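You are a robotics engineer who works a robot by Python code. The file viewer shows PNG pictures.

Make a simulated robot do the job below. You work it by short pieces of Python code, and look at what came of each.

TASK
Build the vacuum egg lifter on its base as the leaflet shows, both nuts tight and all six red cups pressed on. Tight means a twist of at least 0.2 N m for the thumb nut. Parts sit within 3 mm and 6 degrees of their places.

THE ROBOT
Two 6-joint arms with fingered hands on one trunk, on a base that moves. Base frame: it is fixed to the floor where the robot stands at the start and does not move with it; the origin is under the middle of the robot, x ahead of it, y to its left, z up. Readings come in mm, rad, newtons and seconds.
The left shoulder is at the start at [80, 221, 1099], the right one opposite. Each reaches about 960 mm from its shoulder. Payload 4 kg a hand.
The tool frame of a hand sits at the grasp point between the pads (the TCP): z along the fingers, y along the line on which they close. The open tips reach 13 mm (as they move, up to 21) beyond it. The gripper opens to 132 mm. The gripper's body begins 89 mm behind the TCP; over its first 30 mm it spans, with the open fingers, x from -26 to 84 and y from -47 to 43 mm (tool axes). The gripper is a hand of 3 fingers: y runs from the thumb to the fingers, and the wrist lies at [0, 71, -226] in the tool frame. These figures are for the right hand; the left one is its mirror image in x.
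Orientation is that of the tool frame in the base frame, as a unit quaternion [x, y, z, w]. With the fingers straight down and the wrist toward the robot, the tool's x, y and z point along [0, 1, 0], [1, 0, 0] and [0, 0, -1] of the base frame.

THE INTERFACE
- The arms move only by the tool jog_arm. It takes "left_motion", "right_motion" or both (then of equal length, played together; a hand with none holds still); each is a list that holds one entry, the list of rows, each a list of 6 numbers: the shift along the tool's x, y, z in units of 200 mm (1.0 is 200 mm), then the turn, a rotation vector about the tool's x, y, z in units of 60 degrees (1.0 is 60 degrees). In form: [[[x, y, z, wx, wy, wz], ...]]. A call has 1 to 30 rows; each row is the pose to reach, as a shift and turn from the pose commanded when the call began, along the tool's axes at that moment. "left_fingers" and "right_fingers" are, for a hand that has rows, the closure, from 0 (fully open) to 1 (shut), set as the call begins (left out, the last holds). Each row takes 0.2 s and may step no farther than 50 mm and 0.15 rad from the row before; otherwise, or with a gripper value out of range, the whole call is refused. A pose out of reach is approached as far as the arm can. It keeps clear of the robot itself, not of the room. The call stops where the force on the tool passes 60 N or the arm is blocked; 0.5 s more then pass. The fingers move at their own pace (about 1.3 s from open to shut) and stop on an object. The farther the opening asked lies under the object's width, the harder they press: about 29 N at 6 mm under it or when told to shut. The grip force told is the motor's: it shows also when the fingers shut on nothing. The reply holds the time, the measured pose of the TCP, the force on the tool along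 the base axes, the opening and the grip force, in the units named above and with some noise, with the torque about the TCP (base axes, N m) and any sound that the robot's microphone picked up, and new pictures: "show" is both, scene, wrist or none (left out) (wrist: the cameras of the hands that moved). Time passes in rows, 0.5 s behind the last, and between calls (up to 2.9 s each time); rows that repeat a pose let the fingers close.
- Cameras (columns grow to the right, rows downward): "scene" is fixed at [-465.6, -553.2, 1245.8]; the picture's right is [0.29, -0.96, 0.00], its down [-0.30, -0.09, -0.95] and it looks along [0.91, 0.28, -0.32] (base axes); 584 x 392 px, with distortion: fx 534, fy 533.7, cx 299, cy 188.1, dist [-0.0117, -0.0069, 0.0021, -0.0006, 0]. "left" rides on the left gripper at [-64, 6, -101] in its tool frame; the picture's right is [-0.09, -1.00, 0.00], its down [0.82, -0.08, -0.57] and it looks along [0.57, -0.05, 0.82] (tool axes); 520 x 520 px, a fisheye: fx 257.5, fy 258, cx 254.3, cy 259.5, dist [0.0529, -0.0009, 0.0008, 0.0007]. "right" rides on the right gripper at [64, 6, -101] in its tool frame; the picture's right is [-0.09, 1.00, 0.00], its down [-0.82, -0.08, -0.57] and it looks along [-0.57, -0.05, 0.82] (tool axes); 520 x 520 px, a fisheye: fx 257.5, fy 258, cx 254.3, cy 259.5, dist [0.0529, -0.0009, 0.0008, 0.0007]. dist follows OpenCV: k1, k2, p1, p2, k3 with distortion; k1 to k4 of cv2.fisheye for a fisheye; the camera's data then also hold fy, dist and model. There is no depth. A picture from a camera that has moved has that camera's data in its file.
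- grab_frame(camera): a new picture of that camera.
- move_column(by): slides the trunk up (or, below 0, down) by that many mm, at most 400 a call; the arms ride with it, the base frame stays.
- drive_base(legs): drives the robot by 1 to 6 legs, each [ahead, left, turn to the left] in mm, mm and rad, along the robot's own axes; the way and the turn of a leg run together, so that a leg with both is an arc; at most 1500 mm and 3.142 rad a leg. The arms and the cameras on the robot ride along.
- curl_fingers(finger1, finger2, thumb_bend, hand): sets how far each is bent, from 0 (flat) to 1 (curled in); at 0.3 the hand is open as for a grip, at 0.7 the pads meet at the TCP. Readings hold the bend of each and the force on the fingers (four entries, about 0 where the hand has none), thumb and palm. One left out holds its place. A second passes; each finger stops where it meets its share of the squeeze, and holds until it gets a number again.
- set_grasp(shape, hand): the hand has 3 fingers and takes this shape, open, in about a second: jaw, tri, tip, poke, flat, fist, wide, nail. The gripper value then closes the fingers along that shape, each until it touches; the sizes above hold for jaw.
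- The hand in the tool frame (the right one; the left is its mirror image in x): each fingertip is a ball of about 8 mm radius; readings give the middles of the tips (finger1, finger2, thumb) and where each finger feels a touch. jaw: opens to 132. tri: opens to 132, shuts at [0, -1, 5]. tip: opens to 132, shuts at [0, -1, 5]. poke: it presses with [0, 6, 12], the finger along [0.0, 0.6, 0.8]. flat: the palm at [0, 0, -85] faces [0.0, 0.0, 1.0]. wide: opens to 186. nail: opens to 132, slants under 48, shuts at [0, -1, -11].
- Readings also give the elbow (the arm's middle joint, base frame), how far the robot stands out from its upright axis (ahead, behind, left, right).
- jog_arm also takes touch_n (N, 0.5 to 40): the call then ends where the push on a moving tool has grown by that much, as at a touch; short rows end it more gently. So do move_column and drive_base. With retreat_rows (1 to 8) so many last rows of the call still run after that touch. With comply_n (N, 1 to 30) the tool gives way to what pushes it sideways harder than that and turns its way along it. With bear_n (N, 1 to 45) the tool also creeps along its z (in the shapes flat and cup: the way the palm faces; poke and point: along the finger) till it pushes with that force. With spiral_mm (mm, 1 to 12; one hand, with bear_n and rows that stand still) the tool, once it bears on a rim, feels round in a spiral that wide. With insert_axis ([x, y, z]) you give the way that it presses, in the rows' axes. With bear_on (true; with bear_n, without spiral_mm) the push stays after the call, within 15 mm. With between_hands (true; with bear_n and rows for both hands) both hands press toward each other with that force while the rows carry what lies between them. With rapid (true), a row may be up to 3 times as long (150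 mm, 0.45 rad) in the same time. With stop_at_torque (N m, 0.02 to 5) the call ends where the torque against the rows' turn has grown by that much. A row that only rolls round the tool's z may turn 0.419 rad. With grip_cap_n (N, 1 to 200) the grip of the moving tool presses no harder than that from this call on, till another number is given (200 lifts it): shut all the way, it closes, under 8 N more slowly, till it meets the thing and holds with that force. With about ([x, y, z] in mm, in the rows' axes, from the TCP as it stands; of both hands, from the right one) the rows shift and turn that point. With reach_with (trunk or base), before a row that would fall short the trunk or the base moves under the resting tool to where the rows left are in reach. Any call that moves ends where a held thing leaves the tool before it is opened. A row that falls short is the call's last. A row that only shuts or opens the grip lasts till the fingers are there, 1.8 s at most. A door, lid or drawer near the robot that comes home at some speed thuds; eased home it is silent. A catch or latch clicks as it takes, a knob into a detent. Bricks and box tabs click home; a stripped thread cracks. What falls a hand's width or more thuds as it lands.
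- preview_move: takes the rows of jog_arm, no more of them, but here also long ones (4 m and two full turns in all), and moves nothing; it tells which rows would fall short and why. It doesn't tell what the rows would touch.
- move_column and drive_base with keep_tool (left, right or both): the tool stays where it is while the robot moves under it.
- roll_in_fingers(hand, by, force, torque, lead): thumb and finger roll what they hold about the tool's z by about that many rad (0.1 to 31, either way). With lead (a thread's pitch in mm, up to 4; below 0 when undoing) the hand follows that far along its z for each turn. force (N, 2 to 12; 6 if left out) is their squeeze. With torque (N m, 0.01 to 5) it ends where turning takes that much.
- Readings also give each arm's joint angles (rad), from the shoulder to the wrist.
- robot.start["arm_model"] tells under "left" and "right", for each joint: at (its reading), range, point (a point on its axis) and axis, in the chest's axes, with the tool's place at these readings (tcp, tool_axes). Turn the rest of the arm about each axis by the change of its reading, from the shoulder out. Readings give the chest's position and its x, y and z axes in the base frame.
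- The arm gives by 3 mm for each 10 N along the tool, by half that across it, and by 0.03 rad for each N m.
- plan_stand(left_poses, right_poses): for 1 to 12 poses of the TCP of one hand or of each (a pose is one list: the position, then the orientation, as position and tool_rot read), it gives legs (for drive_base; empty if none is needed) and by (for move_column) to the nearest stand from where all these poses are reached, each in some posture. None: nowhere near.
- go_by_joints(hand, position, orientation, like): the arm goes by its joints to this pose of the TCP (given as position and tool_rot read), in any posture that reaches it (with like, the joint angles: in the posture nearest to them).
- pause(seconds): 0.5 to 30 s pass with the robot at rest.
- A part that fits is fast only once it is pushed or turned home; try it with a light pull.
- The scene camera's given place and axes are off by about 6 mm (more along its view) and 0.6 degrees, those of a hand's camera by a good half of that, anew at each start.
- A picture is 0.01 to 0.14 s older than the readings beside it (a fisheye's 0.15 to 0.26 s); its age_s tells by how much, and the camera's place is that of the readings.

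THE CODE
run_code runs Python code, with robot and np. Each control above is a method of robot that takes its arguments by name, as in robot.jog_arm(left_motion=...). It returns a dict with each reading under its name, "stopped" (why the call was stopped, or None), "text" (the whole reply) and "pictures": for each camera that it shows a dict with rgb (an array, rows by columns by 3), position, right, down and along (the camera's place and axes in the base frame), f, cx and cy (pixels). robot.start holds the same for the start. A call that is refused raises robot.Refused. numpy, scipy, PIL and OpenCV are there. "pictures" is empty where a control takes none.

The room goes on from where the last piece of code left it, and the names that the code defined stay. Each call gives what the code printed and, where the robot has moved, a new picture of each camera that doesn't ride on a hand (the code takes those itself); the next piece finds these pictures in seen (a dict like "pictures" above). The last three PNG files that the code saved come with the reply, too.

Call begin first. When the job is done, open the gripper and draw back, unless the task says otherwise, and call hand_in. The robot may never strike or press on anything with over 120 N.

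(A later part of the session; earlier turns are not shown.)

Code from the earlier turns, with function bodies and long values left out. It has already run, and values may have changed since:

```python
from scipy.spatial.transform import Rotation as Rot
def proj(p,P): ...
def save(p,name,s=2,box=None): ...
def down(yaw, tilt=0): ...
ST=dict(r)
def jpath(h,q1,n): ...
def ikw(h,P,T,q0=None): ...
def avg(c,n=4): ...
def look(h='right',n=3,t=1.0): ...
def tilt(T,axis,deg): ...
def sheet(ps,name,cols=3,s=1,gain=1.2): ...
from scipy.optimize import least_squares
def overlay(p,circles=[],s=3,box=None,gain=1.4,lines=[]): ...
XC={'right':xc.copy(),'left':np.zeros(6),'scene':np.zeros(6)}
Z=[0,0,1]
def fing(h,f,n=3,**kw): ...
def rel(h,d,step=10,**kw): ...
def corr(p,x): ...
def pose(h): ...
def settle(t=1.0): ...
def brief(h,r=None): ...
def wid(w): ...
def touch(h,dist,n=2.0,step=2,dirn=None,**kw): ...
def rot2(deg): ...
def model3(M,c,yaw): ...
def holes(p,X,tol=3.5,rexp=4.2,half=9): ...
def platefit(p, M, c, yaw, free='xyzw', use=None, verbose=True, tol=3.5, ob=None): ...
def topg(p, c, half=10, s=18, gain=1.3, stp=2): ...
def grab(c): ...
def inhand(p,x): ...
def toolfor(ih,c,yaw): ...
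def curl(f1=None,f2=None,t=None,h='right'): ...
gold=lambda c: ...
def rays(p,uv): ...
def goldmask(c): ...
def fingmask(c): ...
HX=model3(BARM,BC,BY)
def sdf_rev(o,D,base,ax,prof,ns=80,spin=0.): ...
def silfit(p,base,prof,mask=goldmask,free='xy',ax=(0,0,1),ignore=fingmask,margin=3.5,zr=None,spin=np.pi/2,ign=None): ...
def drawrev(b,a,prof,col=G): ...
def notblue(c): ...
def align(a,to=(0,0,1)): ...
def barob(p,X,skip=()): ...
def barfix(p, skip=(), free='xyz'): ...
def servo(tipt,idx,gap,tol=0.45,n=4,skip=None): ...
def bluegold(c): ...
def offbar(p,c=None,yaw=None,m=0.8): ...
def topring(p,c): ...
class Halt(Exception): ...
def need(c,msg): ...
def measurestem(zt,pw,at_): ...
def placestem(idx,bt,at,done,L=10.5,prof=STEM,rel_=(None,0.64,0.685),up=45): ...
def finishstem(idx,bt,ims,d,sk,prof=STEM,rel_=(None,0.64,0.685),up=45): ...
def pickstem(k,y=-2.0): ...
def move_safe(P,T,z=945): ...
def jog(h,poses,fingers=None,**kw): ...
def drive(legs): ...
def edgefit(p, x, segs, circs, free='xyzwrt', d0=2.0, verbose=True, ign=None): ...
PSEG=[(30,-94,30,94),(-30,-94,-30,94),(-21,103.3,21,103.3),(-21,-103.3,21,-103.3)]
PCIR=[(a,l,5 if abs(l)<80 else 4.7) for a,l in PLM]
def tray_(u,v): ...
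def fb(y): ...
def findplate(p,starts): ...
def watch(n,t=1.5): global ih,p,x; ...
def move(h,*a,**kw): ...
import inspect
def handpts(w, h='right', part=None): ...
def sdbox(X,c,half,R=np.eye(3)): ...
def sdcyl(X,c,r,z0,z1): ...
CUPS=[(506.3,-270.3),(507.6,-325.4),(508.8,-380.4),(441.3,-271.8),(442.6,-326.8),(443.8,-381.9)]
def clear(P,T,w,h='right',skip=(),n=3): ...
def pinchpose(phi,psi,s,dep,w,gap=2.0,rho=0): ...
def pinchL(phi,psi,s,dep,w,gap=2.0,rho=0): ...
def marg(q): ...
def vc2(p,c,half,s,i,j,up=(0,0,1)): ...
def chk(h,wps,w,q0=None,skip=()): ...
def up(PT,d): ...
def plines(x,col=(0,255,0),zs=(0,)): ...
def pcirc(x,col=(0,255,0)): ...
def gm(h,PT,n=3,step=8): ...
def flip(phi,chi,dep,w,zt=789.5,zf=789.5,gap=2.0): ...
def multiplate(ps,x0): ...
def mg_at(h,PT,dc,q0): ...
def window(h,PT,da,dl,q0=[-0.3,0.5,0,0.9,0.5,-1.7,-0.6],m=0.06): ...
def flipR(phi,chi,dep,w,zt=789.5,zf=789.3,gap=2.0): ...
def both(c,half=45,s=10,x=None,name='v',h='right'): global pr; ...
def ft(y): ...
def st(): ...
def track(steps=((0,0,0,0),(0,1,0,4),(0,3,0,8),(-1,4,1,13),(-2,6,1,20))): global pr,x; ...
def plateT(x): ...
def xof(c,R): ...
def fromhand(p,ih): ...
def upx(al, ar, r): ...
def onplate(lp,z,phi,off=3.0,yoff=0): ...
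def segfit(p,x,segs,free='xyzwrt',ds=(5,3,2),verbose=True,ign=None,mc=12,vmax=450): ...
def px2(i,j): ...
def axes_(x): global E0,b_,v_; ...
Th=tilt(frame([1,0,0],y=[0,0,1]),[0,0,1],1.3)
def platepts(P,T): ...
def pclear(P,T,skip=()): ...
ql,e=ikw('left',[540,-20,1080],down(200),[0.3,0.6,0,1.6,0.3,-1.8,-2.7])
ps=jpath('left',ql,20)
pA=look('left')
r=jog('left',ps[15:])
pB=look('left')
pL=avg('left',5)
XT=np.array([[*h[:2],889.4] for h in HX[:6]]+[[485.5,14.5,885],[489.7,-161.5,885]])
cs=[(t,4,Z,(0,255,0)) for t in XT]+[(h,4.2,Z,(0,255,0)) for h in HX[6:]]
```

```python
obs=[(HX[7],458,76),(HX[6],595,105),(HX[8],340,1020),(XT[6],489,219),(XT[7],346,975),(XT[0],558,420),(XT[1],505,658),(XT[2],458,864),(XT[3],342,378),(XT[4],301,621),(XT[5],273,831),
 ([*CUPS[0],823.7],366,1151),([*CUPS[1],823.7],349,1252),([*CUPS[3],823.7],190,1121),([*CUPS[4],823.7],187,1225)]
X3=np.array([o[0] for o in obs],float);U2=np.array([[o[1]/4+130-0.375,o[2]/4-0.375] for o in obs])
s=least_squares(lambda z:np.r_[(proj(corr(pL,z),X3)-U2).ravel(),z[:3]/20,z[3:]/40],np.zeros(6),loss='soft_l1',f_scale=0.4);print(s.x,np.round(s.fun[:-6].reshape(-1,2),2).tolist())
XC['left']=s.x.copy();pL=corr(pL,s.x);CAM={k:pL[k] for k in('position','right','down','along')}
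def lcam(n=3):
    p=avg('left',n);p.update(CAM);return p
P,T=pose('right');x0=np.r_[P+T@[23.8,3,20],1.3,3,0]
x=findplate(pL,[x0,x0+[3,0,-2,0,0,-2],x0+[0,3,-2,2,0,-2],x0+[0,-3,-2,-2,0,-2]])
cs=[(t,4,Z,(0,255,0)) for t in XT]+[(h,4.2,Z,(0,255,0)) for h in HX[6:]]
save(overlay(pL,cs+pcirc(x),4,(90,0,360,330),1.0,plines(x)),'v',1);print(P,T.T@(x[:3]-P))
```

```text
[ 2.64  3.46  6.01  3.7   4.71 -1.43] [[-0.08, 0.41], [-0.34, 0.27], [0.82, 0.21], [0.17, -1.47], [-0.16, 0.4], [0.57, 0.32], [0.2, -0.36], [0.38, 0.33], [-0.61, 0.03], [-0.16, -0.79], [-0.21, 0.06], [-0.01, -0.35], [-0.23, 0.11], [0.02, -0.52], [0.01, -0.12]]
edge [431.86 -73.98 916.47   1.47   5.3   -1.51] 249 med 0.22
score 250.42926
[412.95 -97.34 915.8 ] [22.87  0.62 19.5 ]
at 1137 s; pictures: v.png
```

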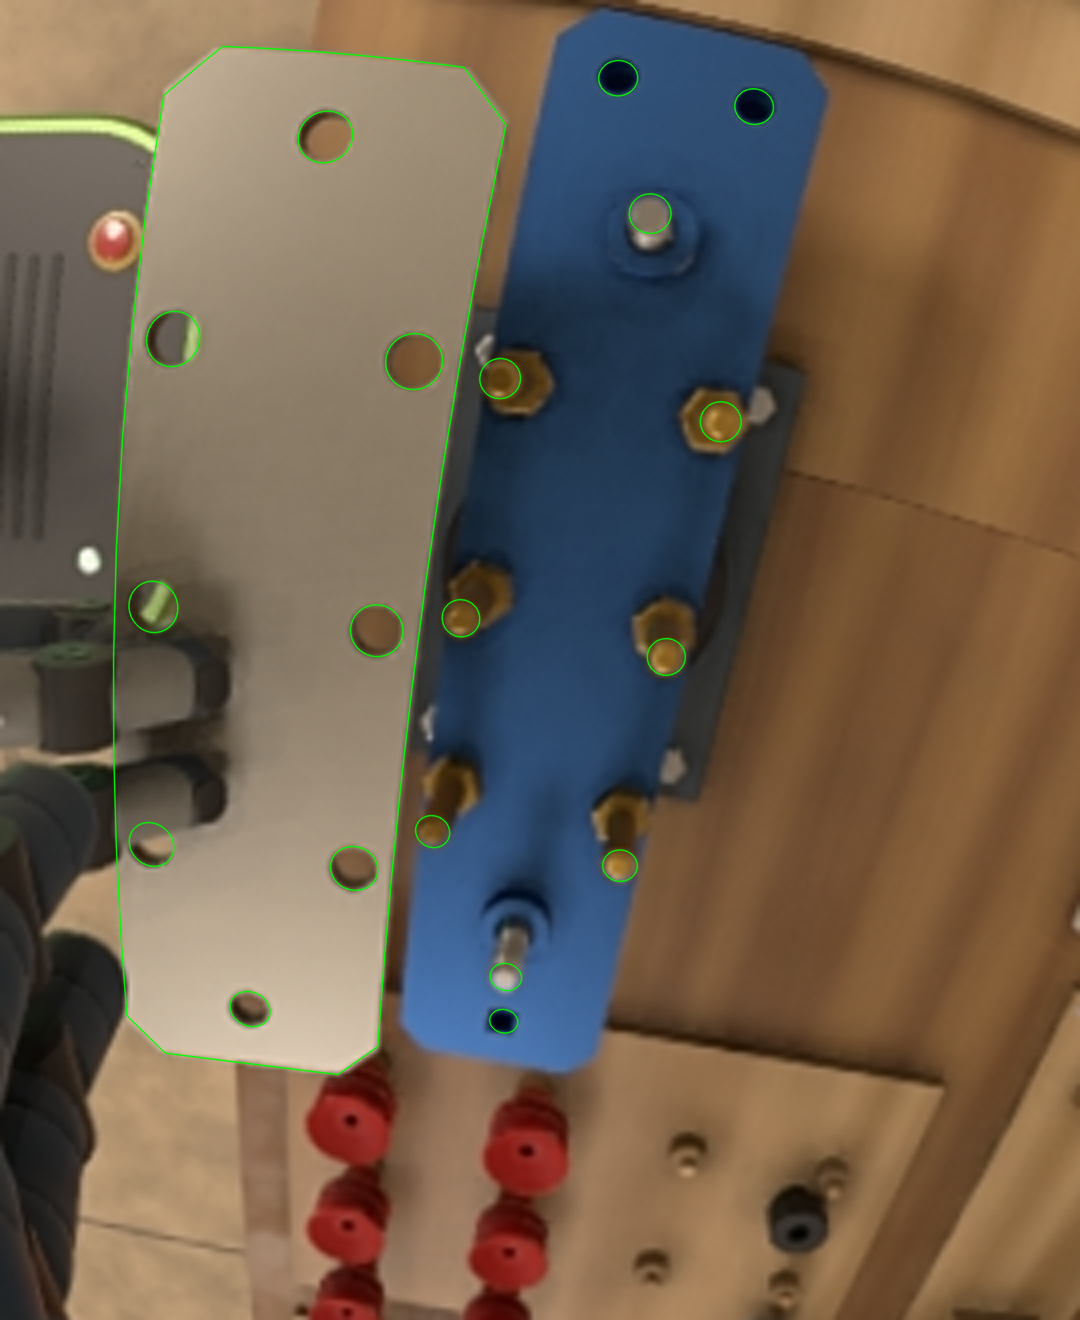

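```python
def aimplate(xt,gain=1.0,**kw):
    P,T=pose('right');Rr=plateT(xt)@plateT(x).T
    Rr=Rot.from_rotvec(Rot.from_matrix(Rr).as_rotvec()*gain).as_matrix();c=x[:3]+(np.array(xt[:3])-x[:3])*gain
    return c+Rr@(P-x[:3]),Rr@T
def mplate(x0):
    global pL,x
    settle(0.8);pL=lcam(3);x=edgefit(pL,edgefit(pL,x0,PSEG,PCIR,d0=4,verbose=False),PSEG,PCIR);return x
xt=np.array([487.7,-73.5,901.5,1.3,3.0,0])
A=aimplate(xt+[0,0,6,0,0,0]);print(A[0],clear(*A,3));move('right',*A,step=10)
mplate(xt+[0,0,6,0,0,0])
for k in range(3):
    move('right',*aimplate(xt,0.9),step=4,quiet=True);mplate(xt)
    if abs(x-xt)[:2].max()<0.5 and abs(x[3]-xt[3])<0.25: break
cs=[(t,4,Z,(255,0,0)) for t in XT]
save(overlay(pL,cs+pcirc(x),5,(150,20,320,300),1.0,plines(x)),'v',1);pr=avg('right',2);save(np.clip(pr['rgb']*1.2,0,255).astype(np.uint8),'r',2)
```

```text
[468.79 -96.78 905.44] [(9.6, 't', 'stem4'), (14.0, 't', 'bar'), (14.8, 't', 'stem5')]
r P [469.81 -96.05 908.9 ] yaw 216.5 z [0.999, 0.019, 0.041] F [-0.16  0.59 -1.4 ] w 1.3 g 28.4 []
edge [489.3  -72.7  909.7    0.94   2.36   0.17] 241 med 0.17
edge [487.71 -73.21 902.26   1.41   3.05   0.17] 240 med 0.20
at 1141 s; pictures: scene, v.png, r.png
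```

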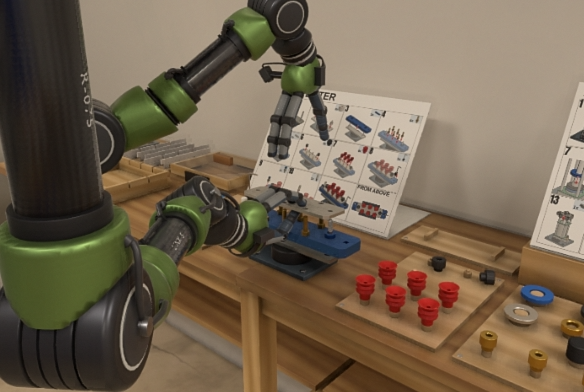

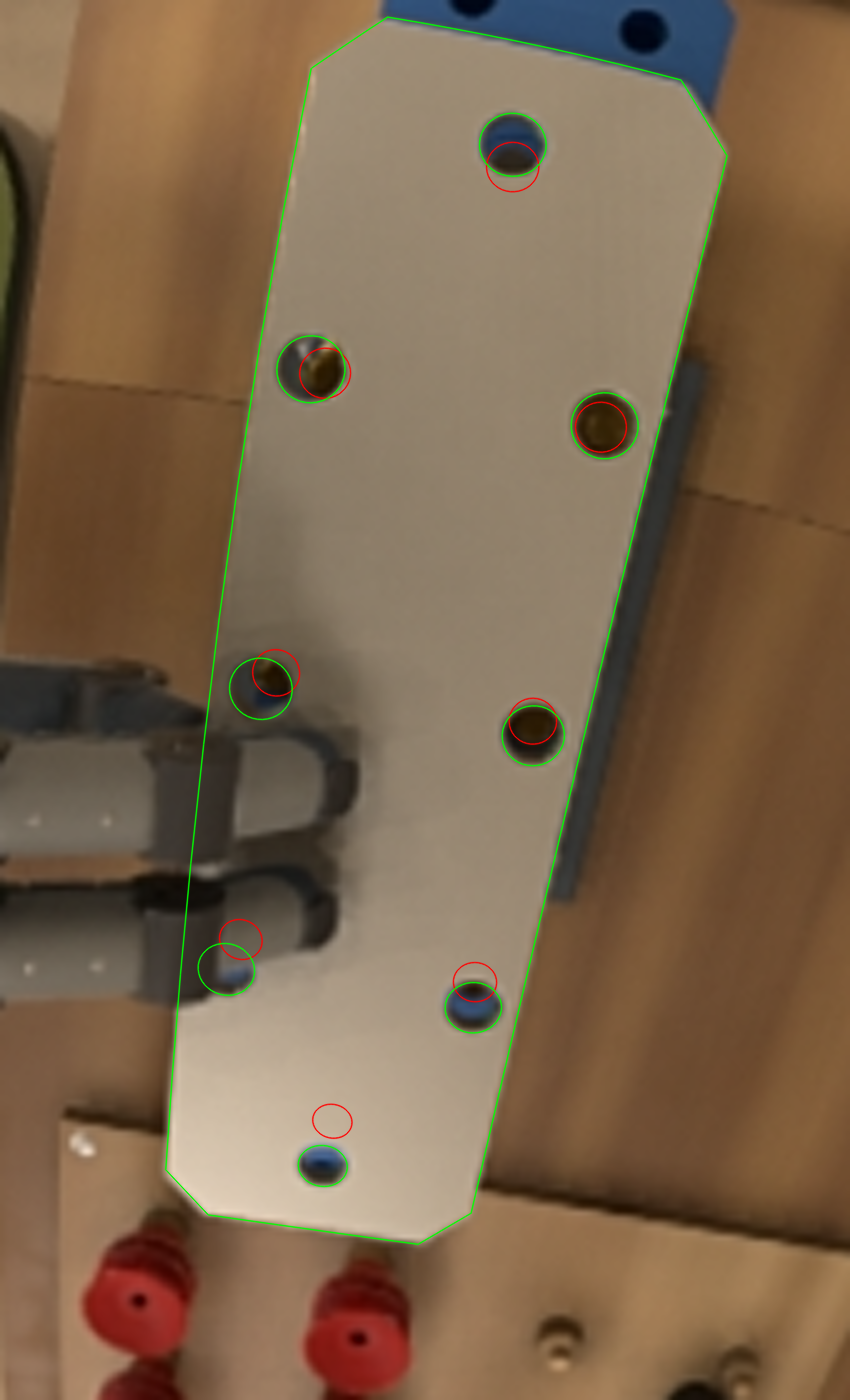

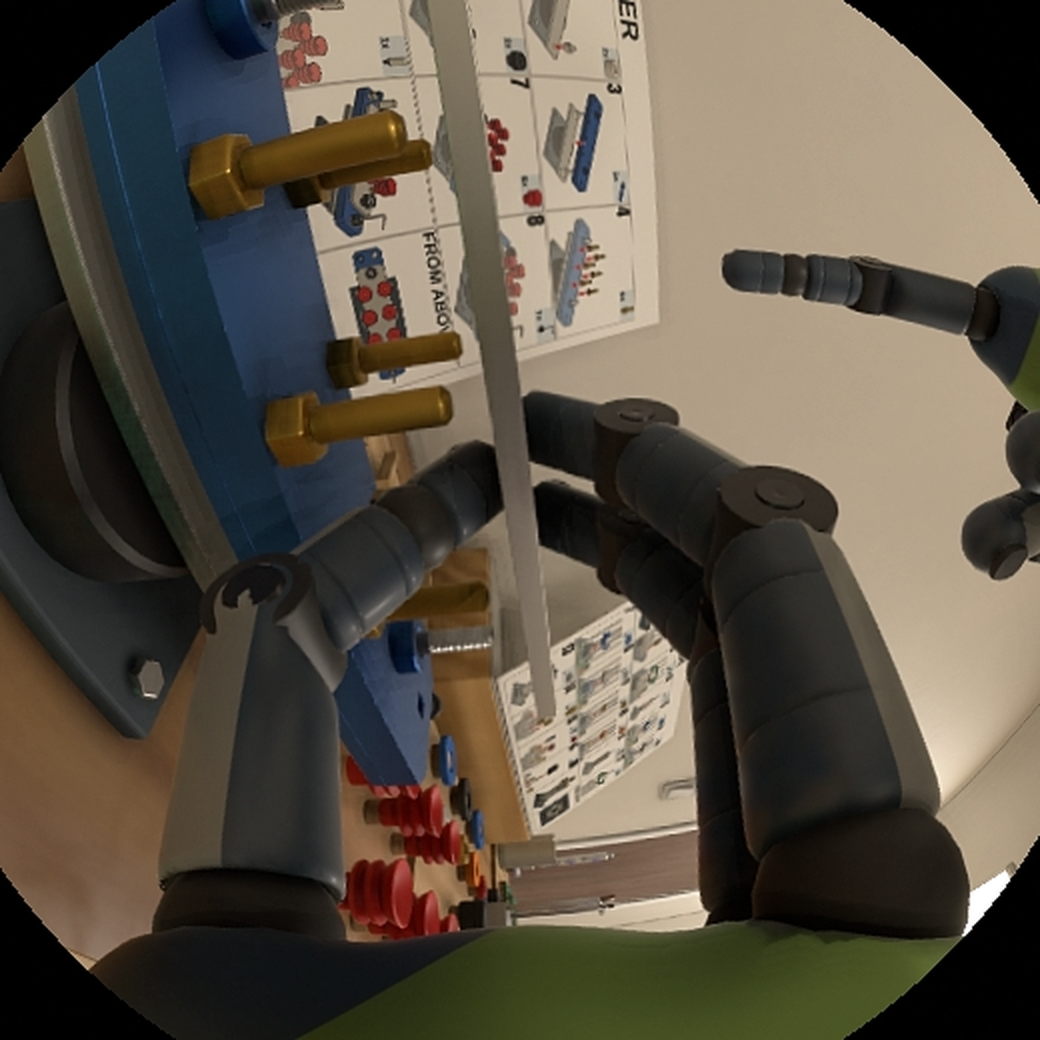

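```python
r=touch('right',9,n=3,step=0.75);mplate(xt-[0,0,8,0,0,0]);st()
if not r['stopped']:
    r=touch('right',8,n=3,step=0.75);mplate(x-[0,0,6,0,0,0]);st()
save(overlay(pL,cs+pcirc(x),5,(150,20,320,300),1.0,plines(x)),'v',1);pr=avg('right',2);save(np.clip(pr['rgb']*1.2,0,255).astype(np.uint8),'r',2)
```

```text
r P [467.95 -96.8  892.2 ] yaw 219.4 z [0.999, 0.032, 0.034] F [ 0.17 -0.36 -1.1 ] w 1.4 g 28.1 []
edge [486.38 -73.68 892.61   0.92   2.19   0.38] 238 med 0.21
  w 1.4 g 27.7 ff [13.2, 14.9, 0.0, 0.0, 29.5, 0.0] tips [[12.2, 7.7, 5.1], [-12.0, 8.8, 4.2], [0.0, -9.4, 3.8]] F [ 0.35 -0.28 -1.4 ] Tq [-0.04  0.01  0.04]
[899.2  899.65 881.76] [[11.5, 1.4, 4.6], [-12.1, 3.4, 4.1], [-0.3, -3.1, 4.8]]
r P [469.21 -96.66 889.  ] yaw 219.3 z [0.999, 0.028, 0.034] F [ 0.21 -2.11  0.4 ] w 0.9 g 28.3 ["stopped in row 5 (right hand): the force on the tool changed by as much as was asked; the commanded pose now lies on the row's line, as far along as the tool got"]
edge [487.12 -72.71 890.71   1.2    0.89   0.36] 238 med 0.19
  w 0.9 g 28.0 ff [13.4, 14.9, 0.0, 0.0, 28.6, 0.1] tips [[12.2, 7.7, 5.1], [-12.0, 8.8, 4.2], [0.0, -9.4, 3.8]] F [-0.25 -2.54 -0.6 ] Tq [-0.   -0.04  0.01]
[897.31 897.71 879.84] [[10.9, 2.6, 5.0], [-12.0, 3.1, 3.8], [-0.4, -2.6, 4.3]]
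at 1147 s; pictures: scene, v.png, r.png
```

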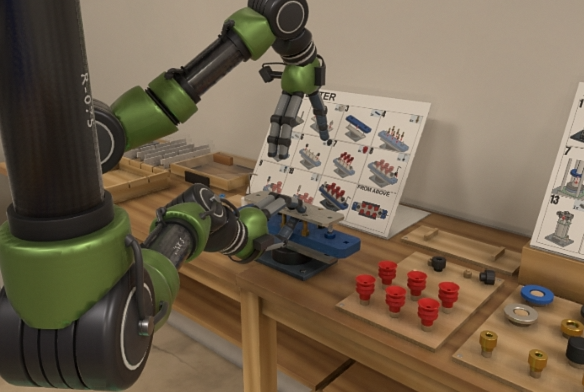

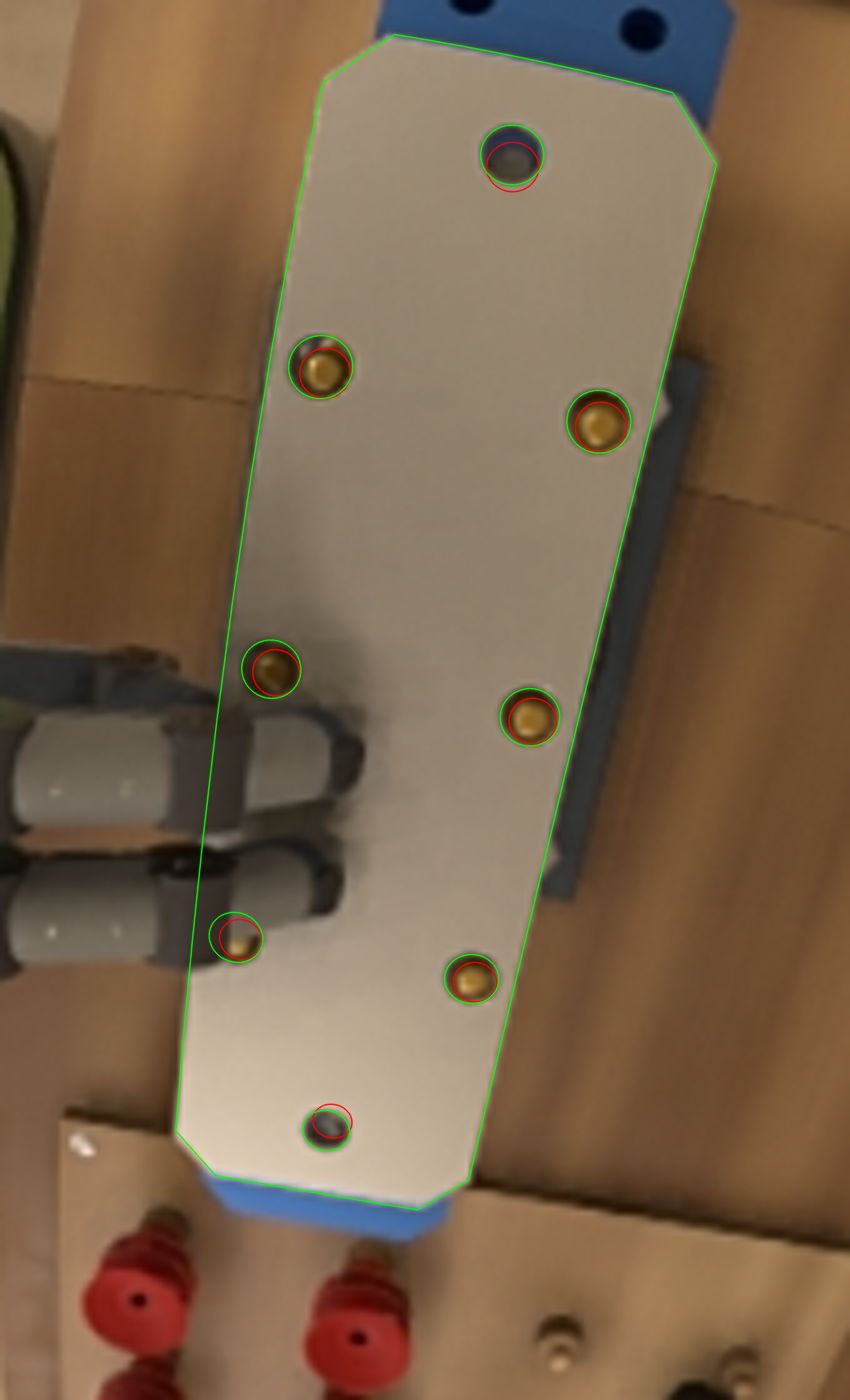

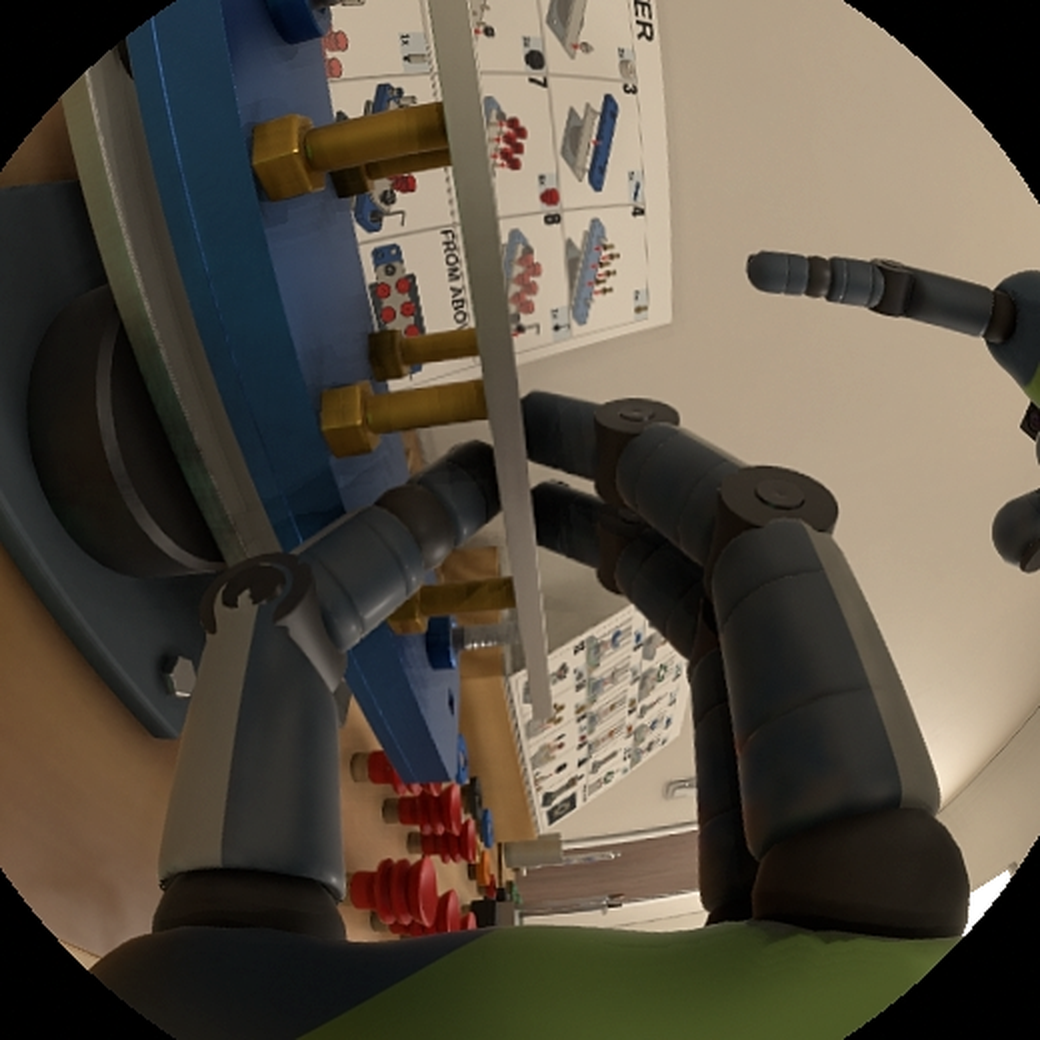

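```python
rel('right',[0.5,-1.0,0],quiet=True);settle(0.8);st()
r=touch('right',6,n=4,step=0.6);mplate(x-[0,0,3,0,0,0]);st()
save(overlay(pL,cs+pcirc(x),5,(150,20,320,300),1.0,plines(x)),'v',1);pr=avg('right',2);save(np.clip(pr['rgb']*1.2,0,255).astype(np.uint8),'r',2)
```

```text
w 0.9 g 28.3 ff [12.8, 14.8, 0.1, 0.0, 29.4, 0.0] tips [[12.2, 7.7, 5.1], [-12.0, 8.8, 4.2], [0.0, -9.4, 3.8]] F [ 0.01 -1.21 -1.6 ] Tq [-0.04  0.03  0.02]
[897.34 897.76 879.89] [[10.9, 2.6, 4.0], [-12.2, 3.2, 3.5], [-0.1, -2.7, 4.0]]
r P [470.04 -97.26 888.6 ] yaw 221.8 z [0.999, 0.028, 0.03] F [ 0.09 -1.61  0.8 ] w 0.9 g 27.9 ["stopped in row 6 (right hand): the force on the tool changed by as much as was asked; the commanded pose now lies on the row's line, as far along as the tool got"]
edge [487.39 -73.15 889.63   1.08   2.03  -0.17] 238 med 0.18
  w 0.9 g 27.9 ff [12.8, 15.6, 0.0, 0.1, 31.7, 0.1] tips [[12.2, 7.7, 5.1], [-12.0, 8.8, 4.2], [0.0, -9.4, 3.8]] F [-0.54 -1.91  0.4 ] Tq [-0.04  0.11  0.03]
[896.78 897.22 879.33] [[11.2, 1.4, 4.2], [-11.7, 3.2, 4.2], [-0.1, -2.3, 3.7]]
at 1151 s; pictures: scene, v.png, r.png
```

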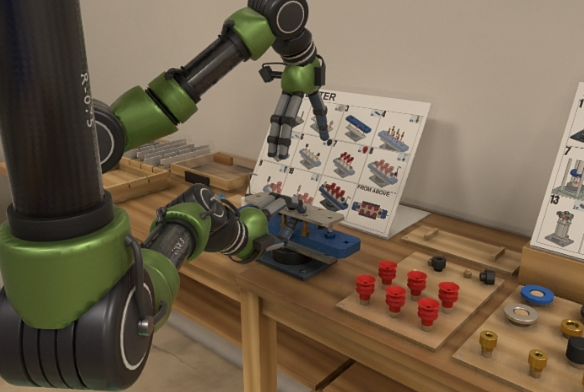

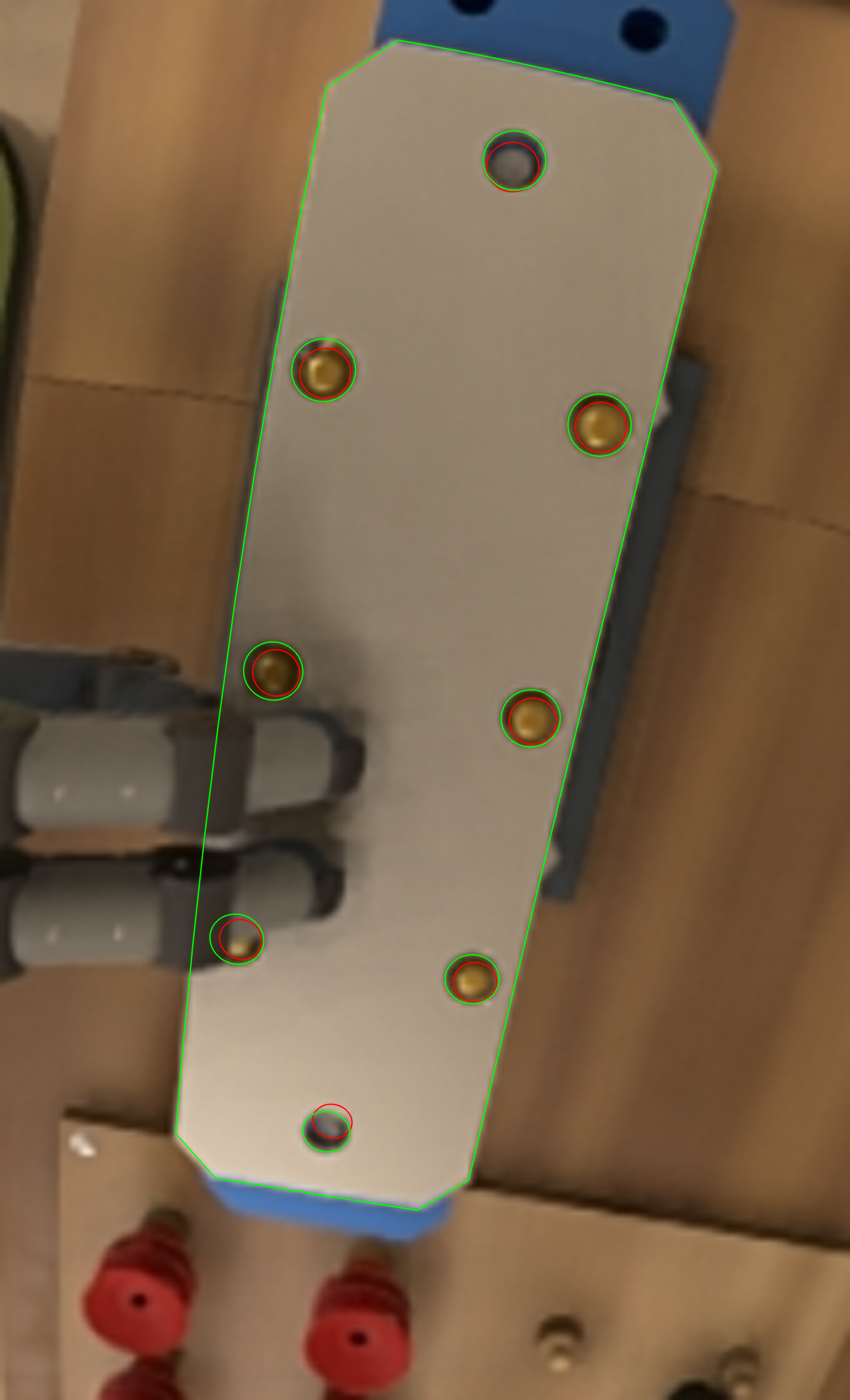

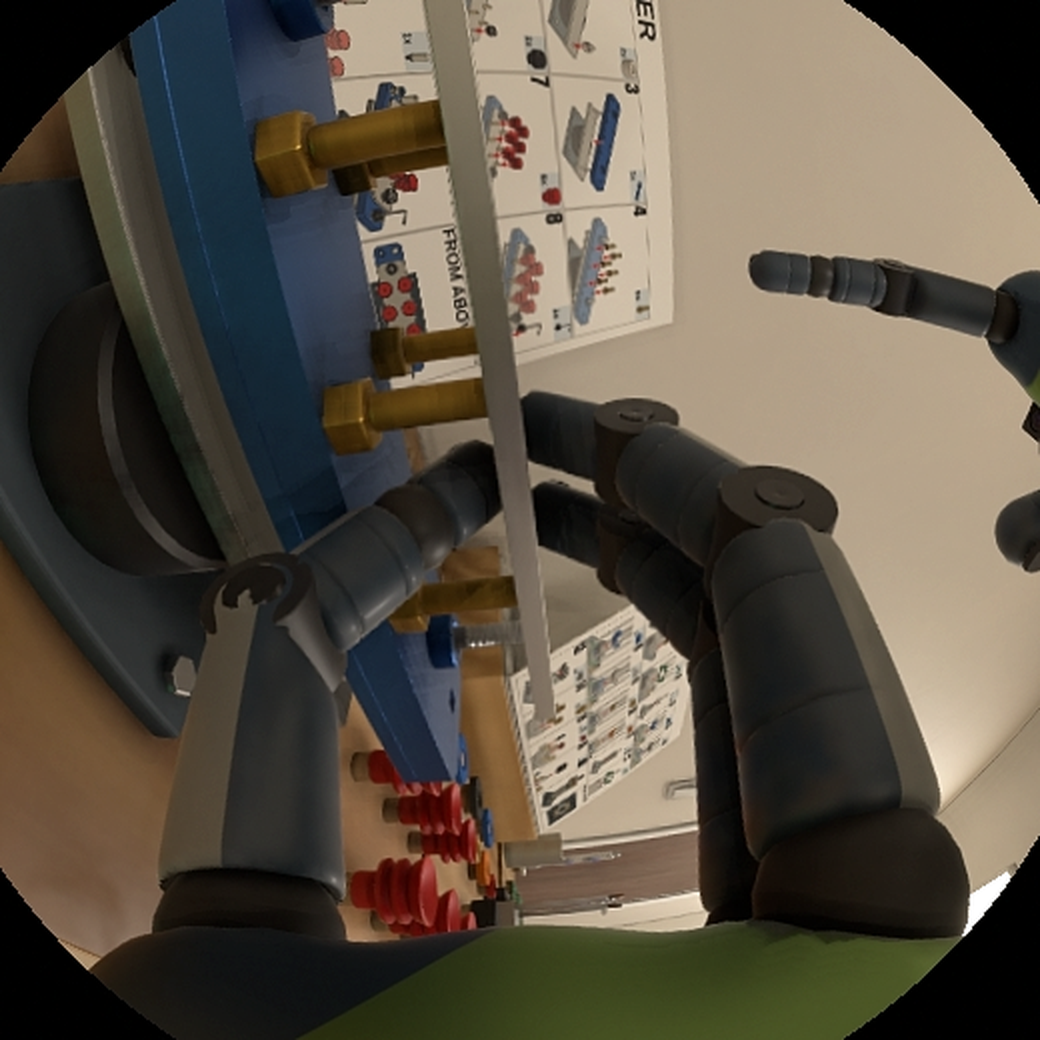

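```python
rel('right',[0,0,0.8],quiet=True)
fing('right',wid(9),n=3,grip_cap_n=8);settle(0.6);st();mplate(x)
pr=avg('right',2);save(np.clip(pr['rgb']*1.2,0,255).astype(np.uint8),'r',2)
save(overlay(pL,cs+pcirc(x),4,(150,20,320,300),1.0,plines(x)),'v',1)
```

```text
w 8.5 g 0.0 ff [0.1, 0.3, 0.0, 0.0, 6.8, 0.1] tips [[11.5, 10.9, 4.9], [-12.0, 11.5, 5.4], [0.0, -13.6, 3.9]] F [-1.66  0.    3.7 ] Tq [-0.04  0.1  -0.03]
[902.11 902.08 877.29] [None, [-13.0, 5.2, 3.0], [-0.3, -35.7, -11.7]]
edge [488.72 -72.61 883.81   1.55  14.1   -8.06] 240 med 0.21
at 1155 s; pictures: scene, r.png, v.png
```

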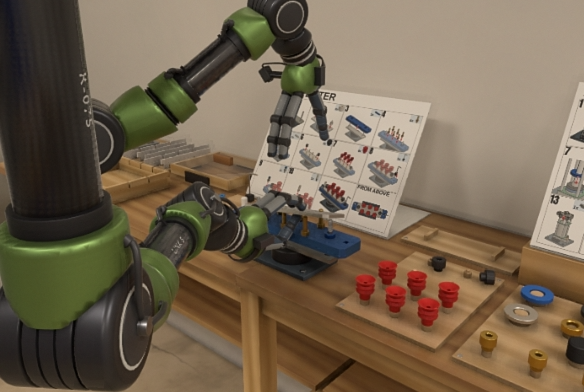

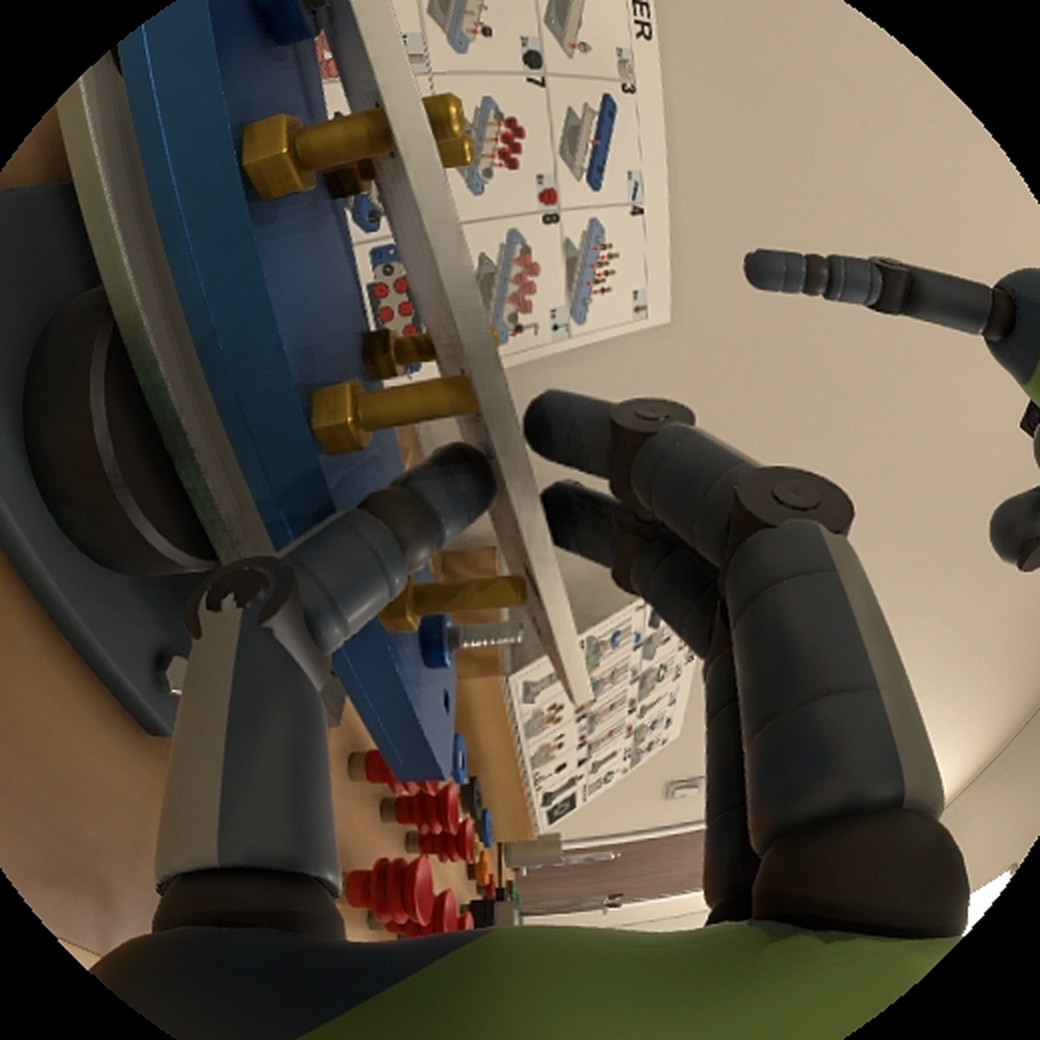

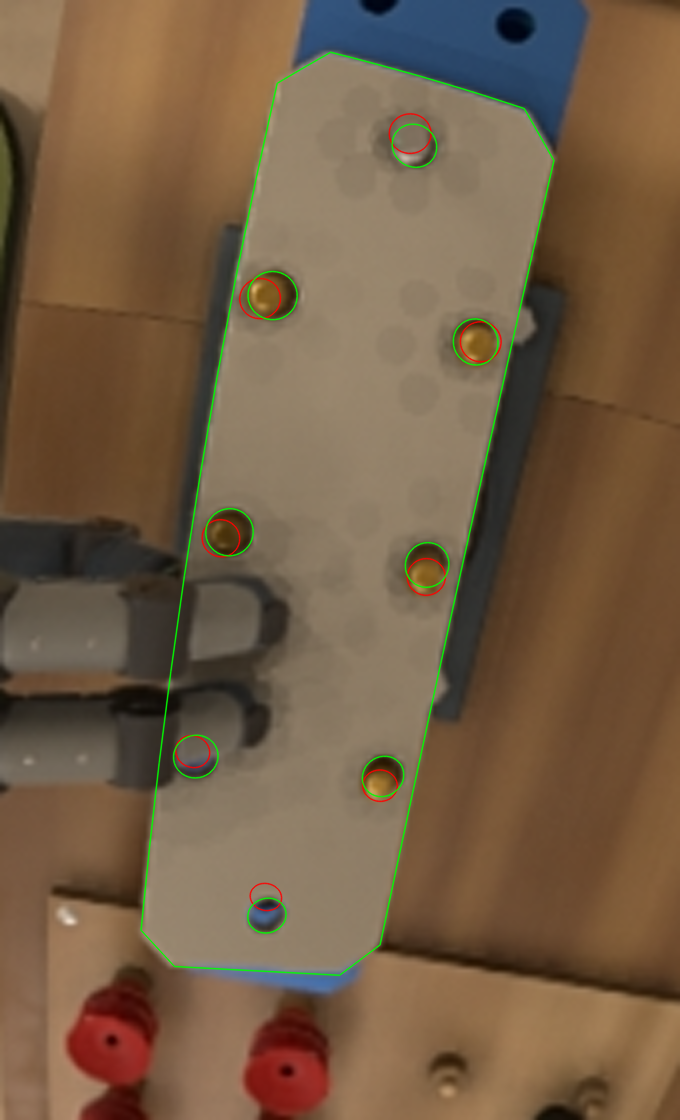

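```python
P,T=pose('right');piv=P+T@[0,-35.7,-11.7]
def about(P,T,piv,axis,deg,d=(0,0,0)):
    Rr=tilt(np.eye(3),axis,deg);return piv+Rr@(P-piv)+np.array(d,float),Rr@T
A=about(P,T,piv,[0,1,0],12,[-4,0,-0.3]);print(clear(*A,9))
r=move('right',*A,step=1.5,astep=0.02,touch_n=5);settle(0.6);st();mplate(x+[0,0,-2,0,-3,2])
pr=avg('right',2);save(np.clip(pr['rgb']*1.2,0,255).astype(np.uint8),'r',2)
save(overlay(pL,cs+pcirc(x),4,(150,20,320,300),1.0,plines(x)),'v',1)
```

```text
[(3.3, 't', 'bar'), (8.4, 'f1', 'stem4'), (9.3, 't', 'stem4')]
r P [473.4  -97.35 887.  ] yaw 350.0 z [0.984, 0.03, -0.175] F [-1.   -0.69  4.5 ] w 8.9 g 0.0 []
  w 8.6 g 0.0 ff [0.0, 0.0, 0.0, 0.0, 4.6, 0.1] tips [[11.5, 10.9, 4.9], [-11.9, 11.5, 5.0], [0.0, -13.6, 3.9]] F [-0.25  0.54  3.  ] Tq [-0.01  0.04  0.01]
[897.66 897.43 873.34] [None, None, [-0.1, -33.8, -9.8]]
edge [489.21 -73.11 880.16   2.08  11.    -6.19] 239 med 0.19
at 1159 s; pictures: scene, r.png, v.png
```

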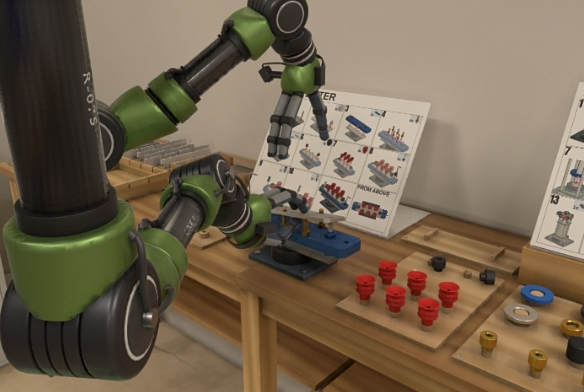

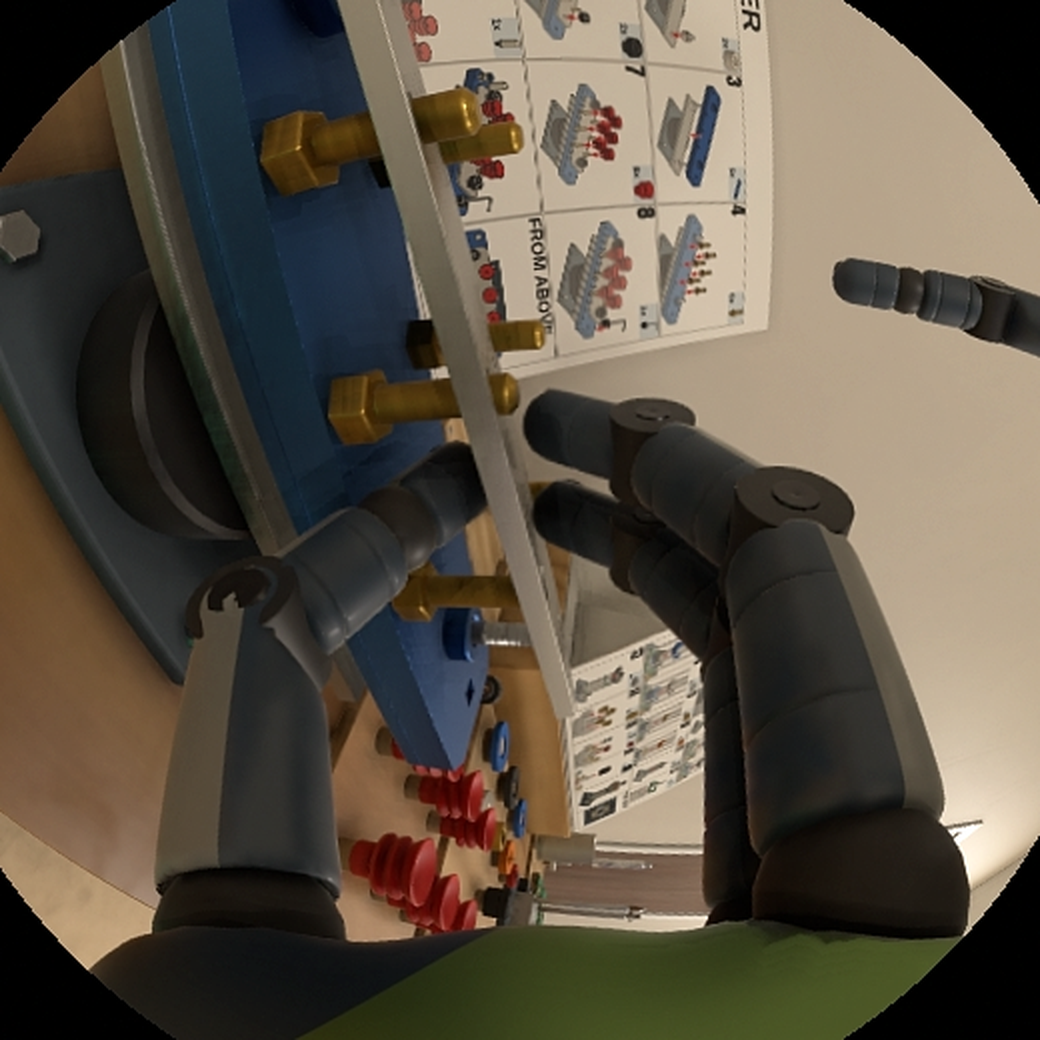

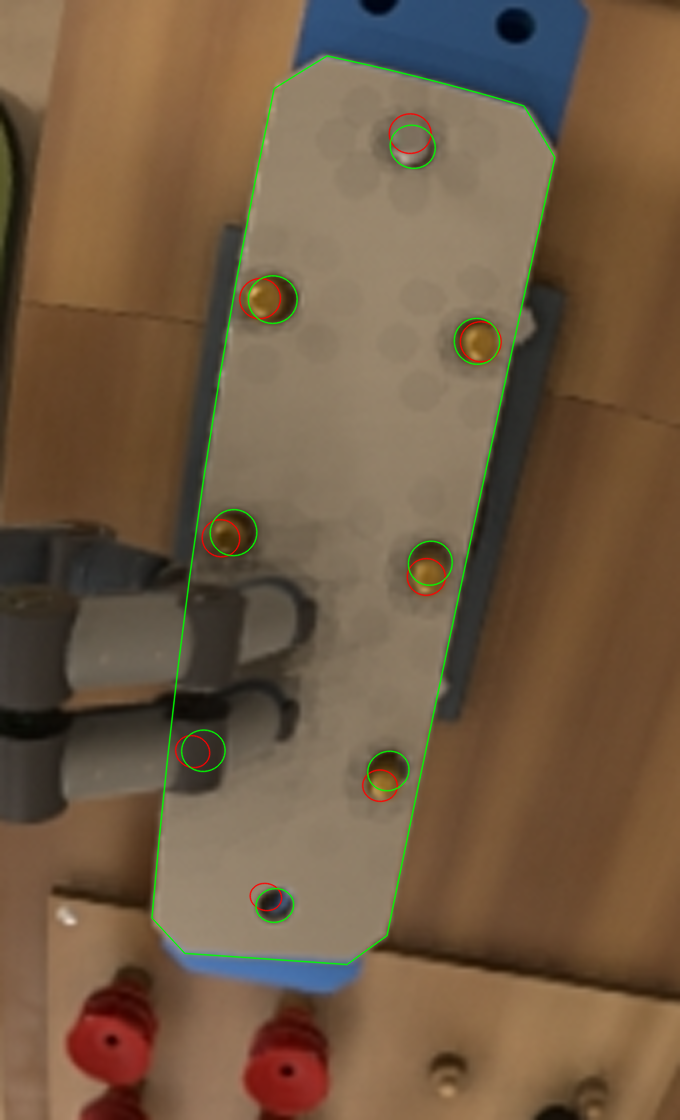

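```python
r=touch('right',18,n=8,step=1.0,dirn=[-1,0,-0.1]);print(ST['heard']);st();mplate(np.array([487.7,-73.5,870,1.3,2,-1.5]))
r=rel('right',[-35,0,5],step=5);settle(0.5);print(ST['heard']);mplate(x)
pr=avg('right',2);save(np.clip(pr['rgb']*1.2,0,255).astype(np.uint8),'r',2)
save(overlay(pL,cs+pcirc(x),4,(150,20,320,300),1.0,plines(x)),'v',1)
```

```text
r P [454.48 -98.9  885.1 ] yaw 350.6 z [0.984, 0.031, -0.175] F [-0.68 -0.21 -0.3 ] w 9.5 g 0.1 []
thud
  w 9.5 g 0.1 ff [0.0, 0.0, 0.1, 0.1, 1.0, 0.0] tips [[11.5, 10.9, 4.9], [-11.9, 11.5, 5.0], [-0.6, -13.2, 3.1]] F [-0.68 -0.21 -0.3 ] Tq [0.   0.01 0.  ]
[895.86 895.63 872.05] [None, None, [-0.2, -5.1, 4.9]]
edge [488.22 -74.11 876.62   1.32  14.07  -0.91] 241 med 0.20
r P [420.06 -97.73 890.5 ] yaw 350.7 z [0.984, 0.03, -0.178] F [ 0.84 -0.38 -0.1 ] w 8.5 g 0.2 []
thud
edge [487.67 -74.08 868.27   1.31   0.     0.4 ] 259 med 0.19
at 1167 s; pictures: scene, r.png, v.png
```

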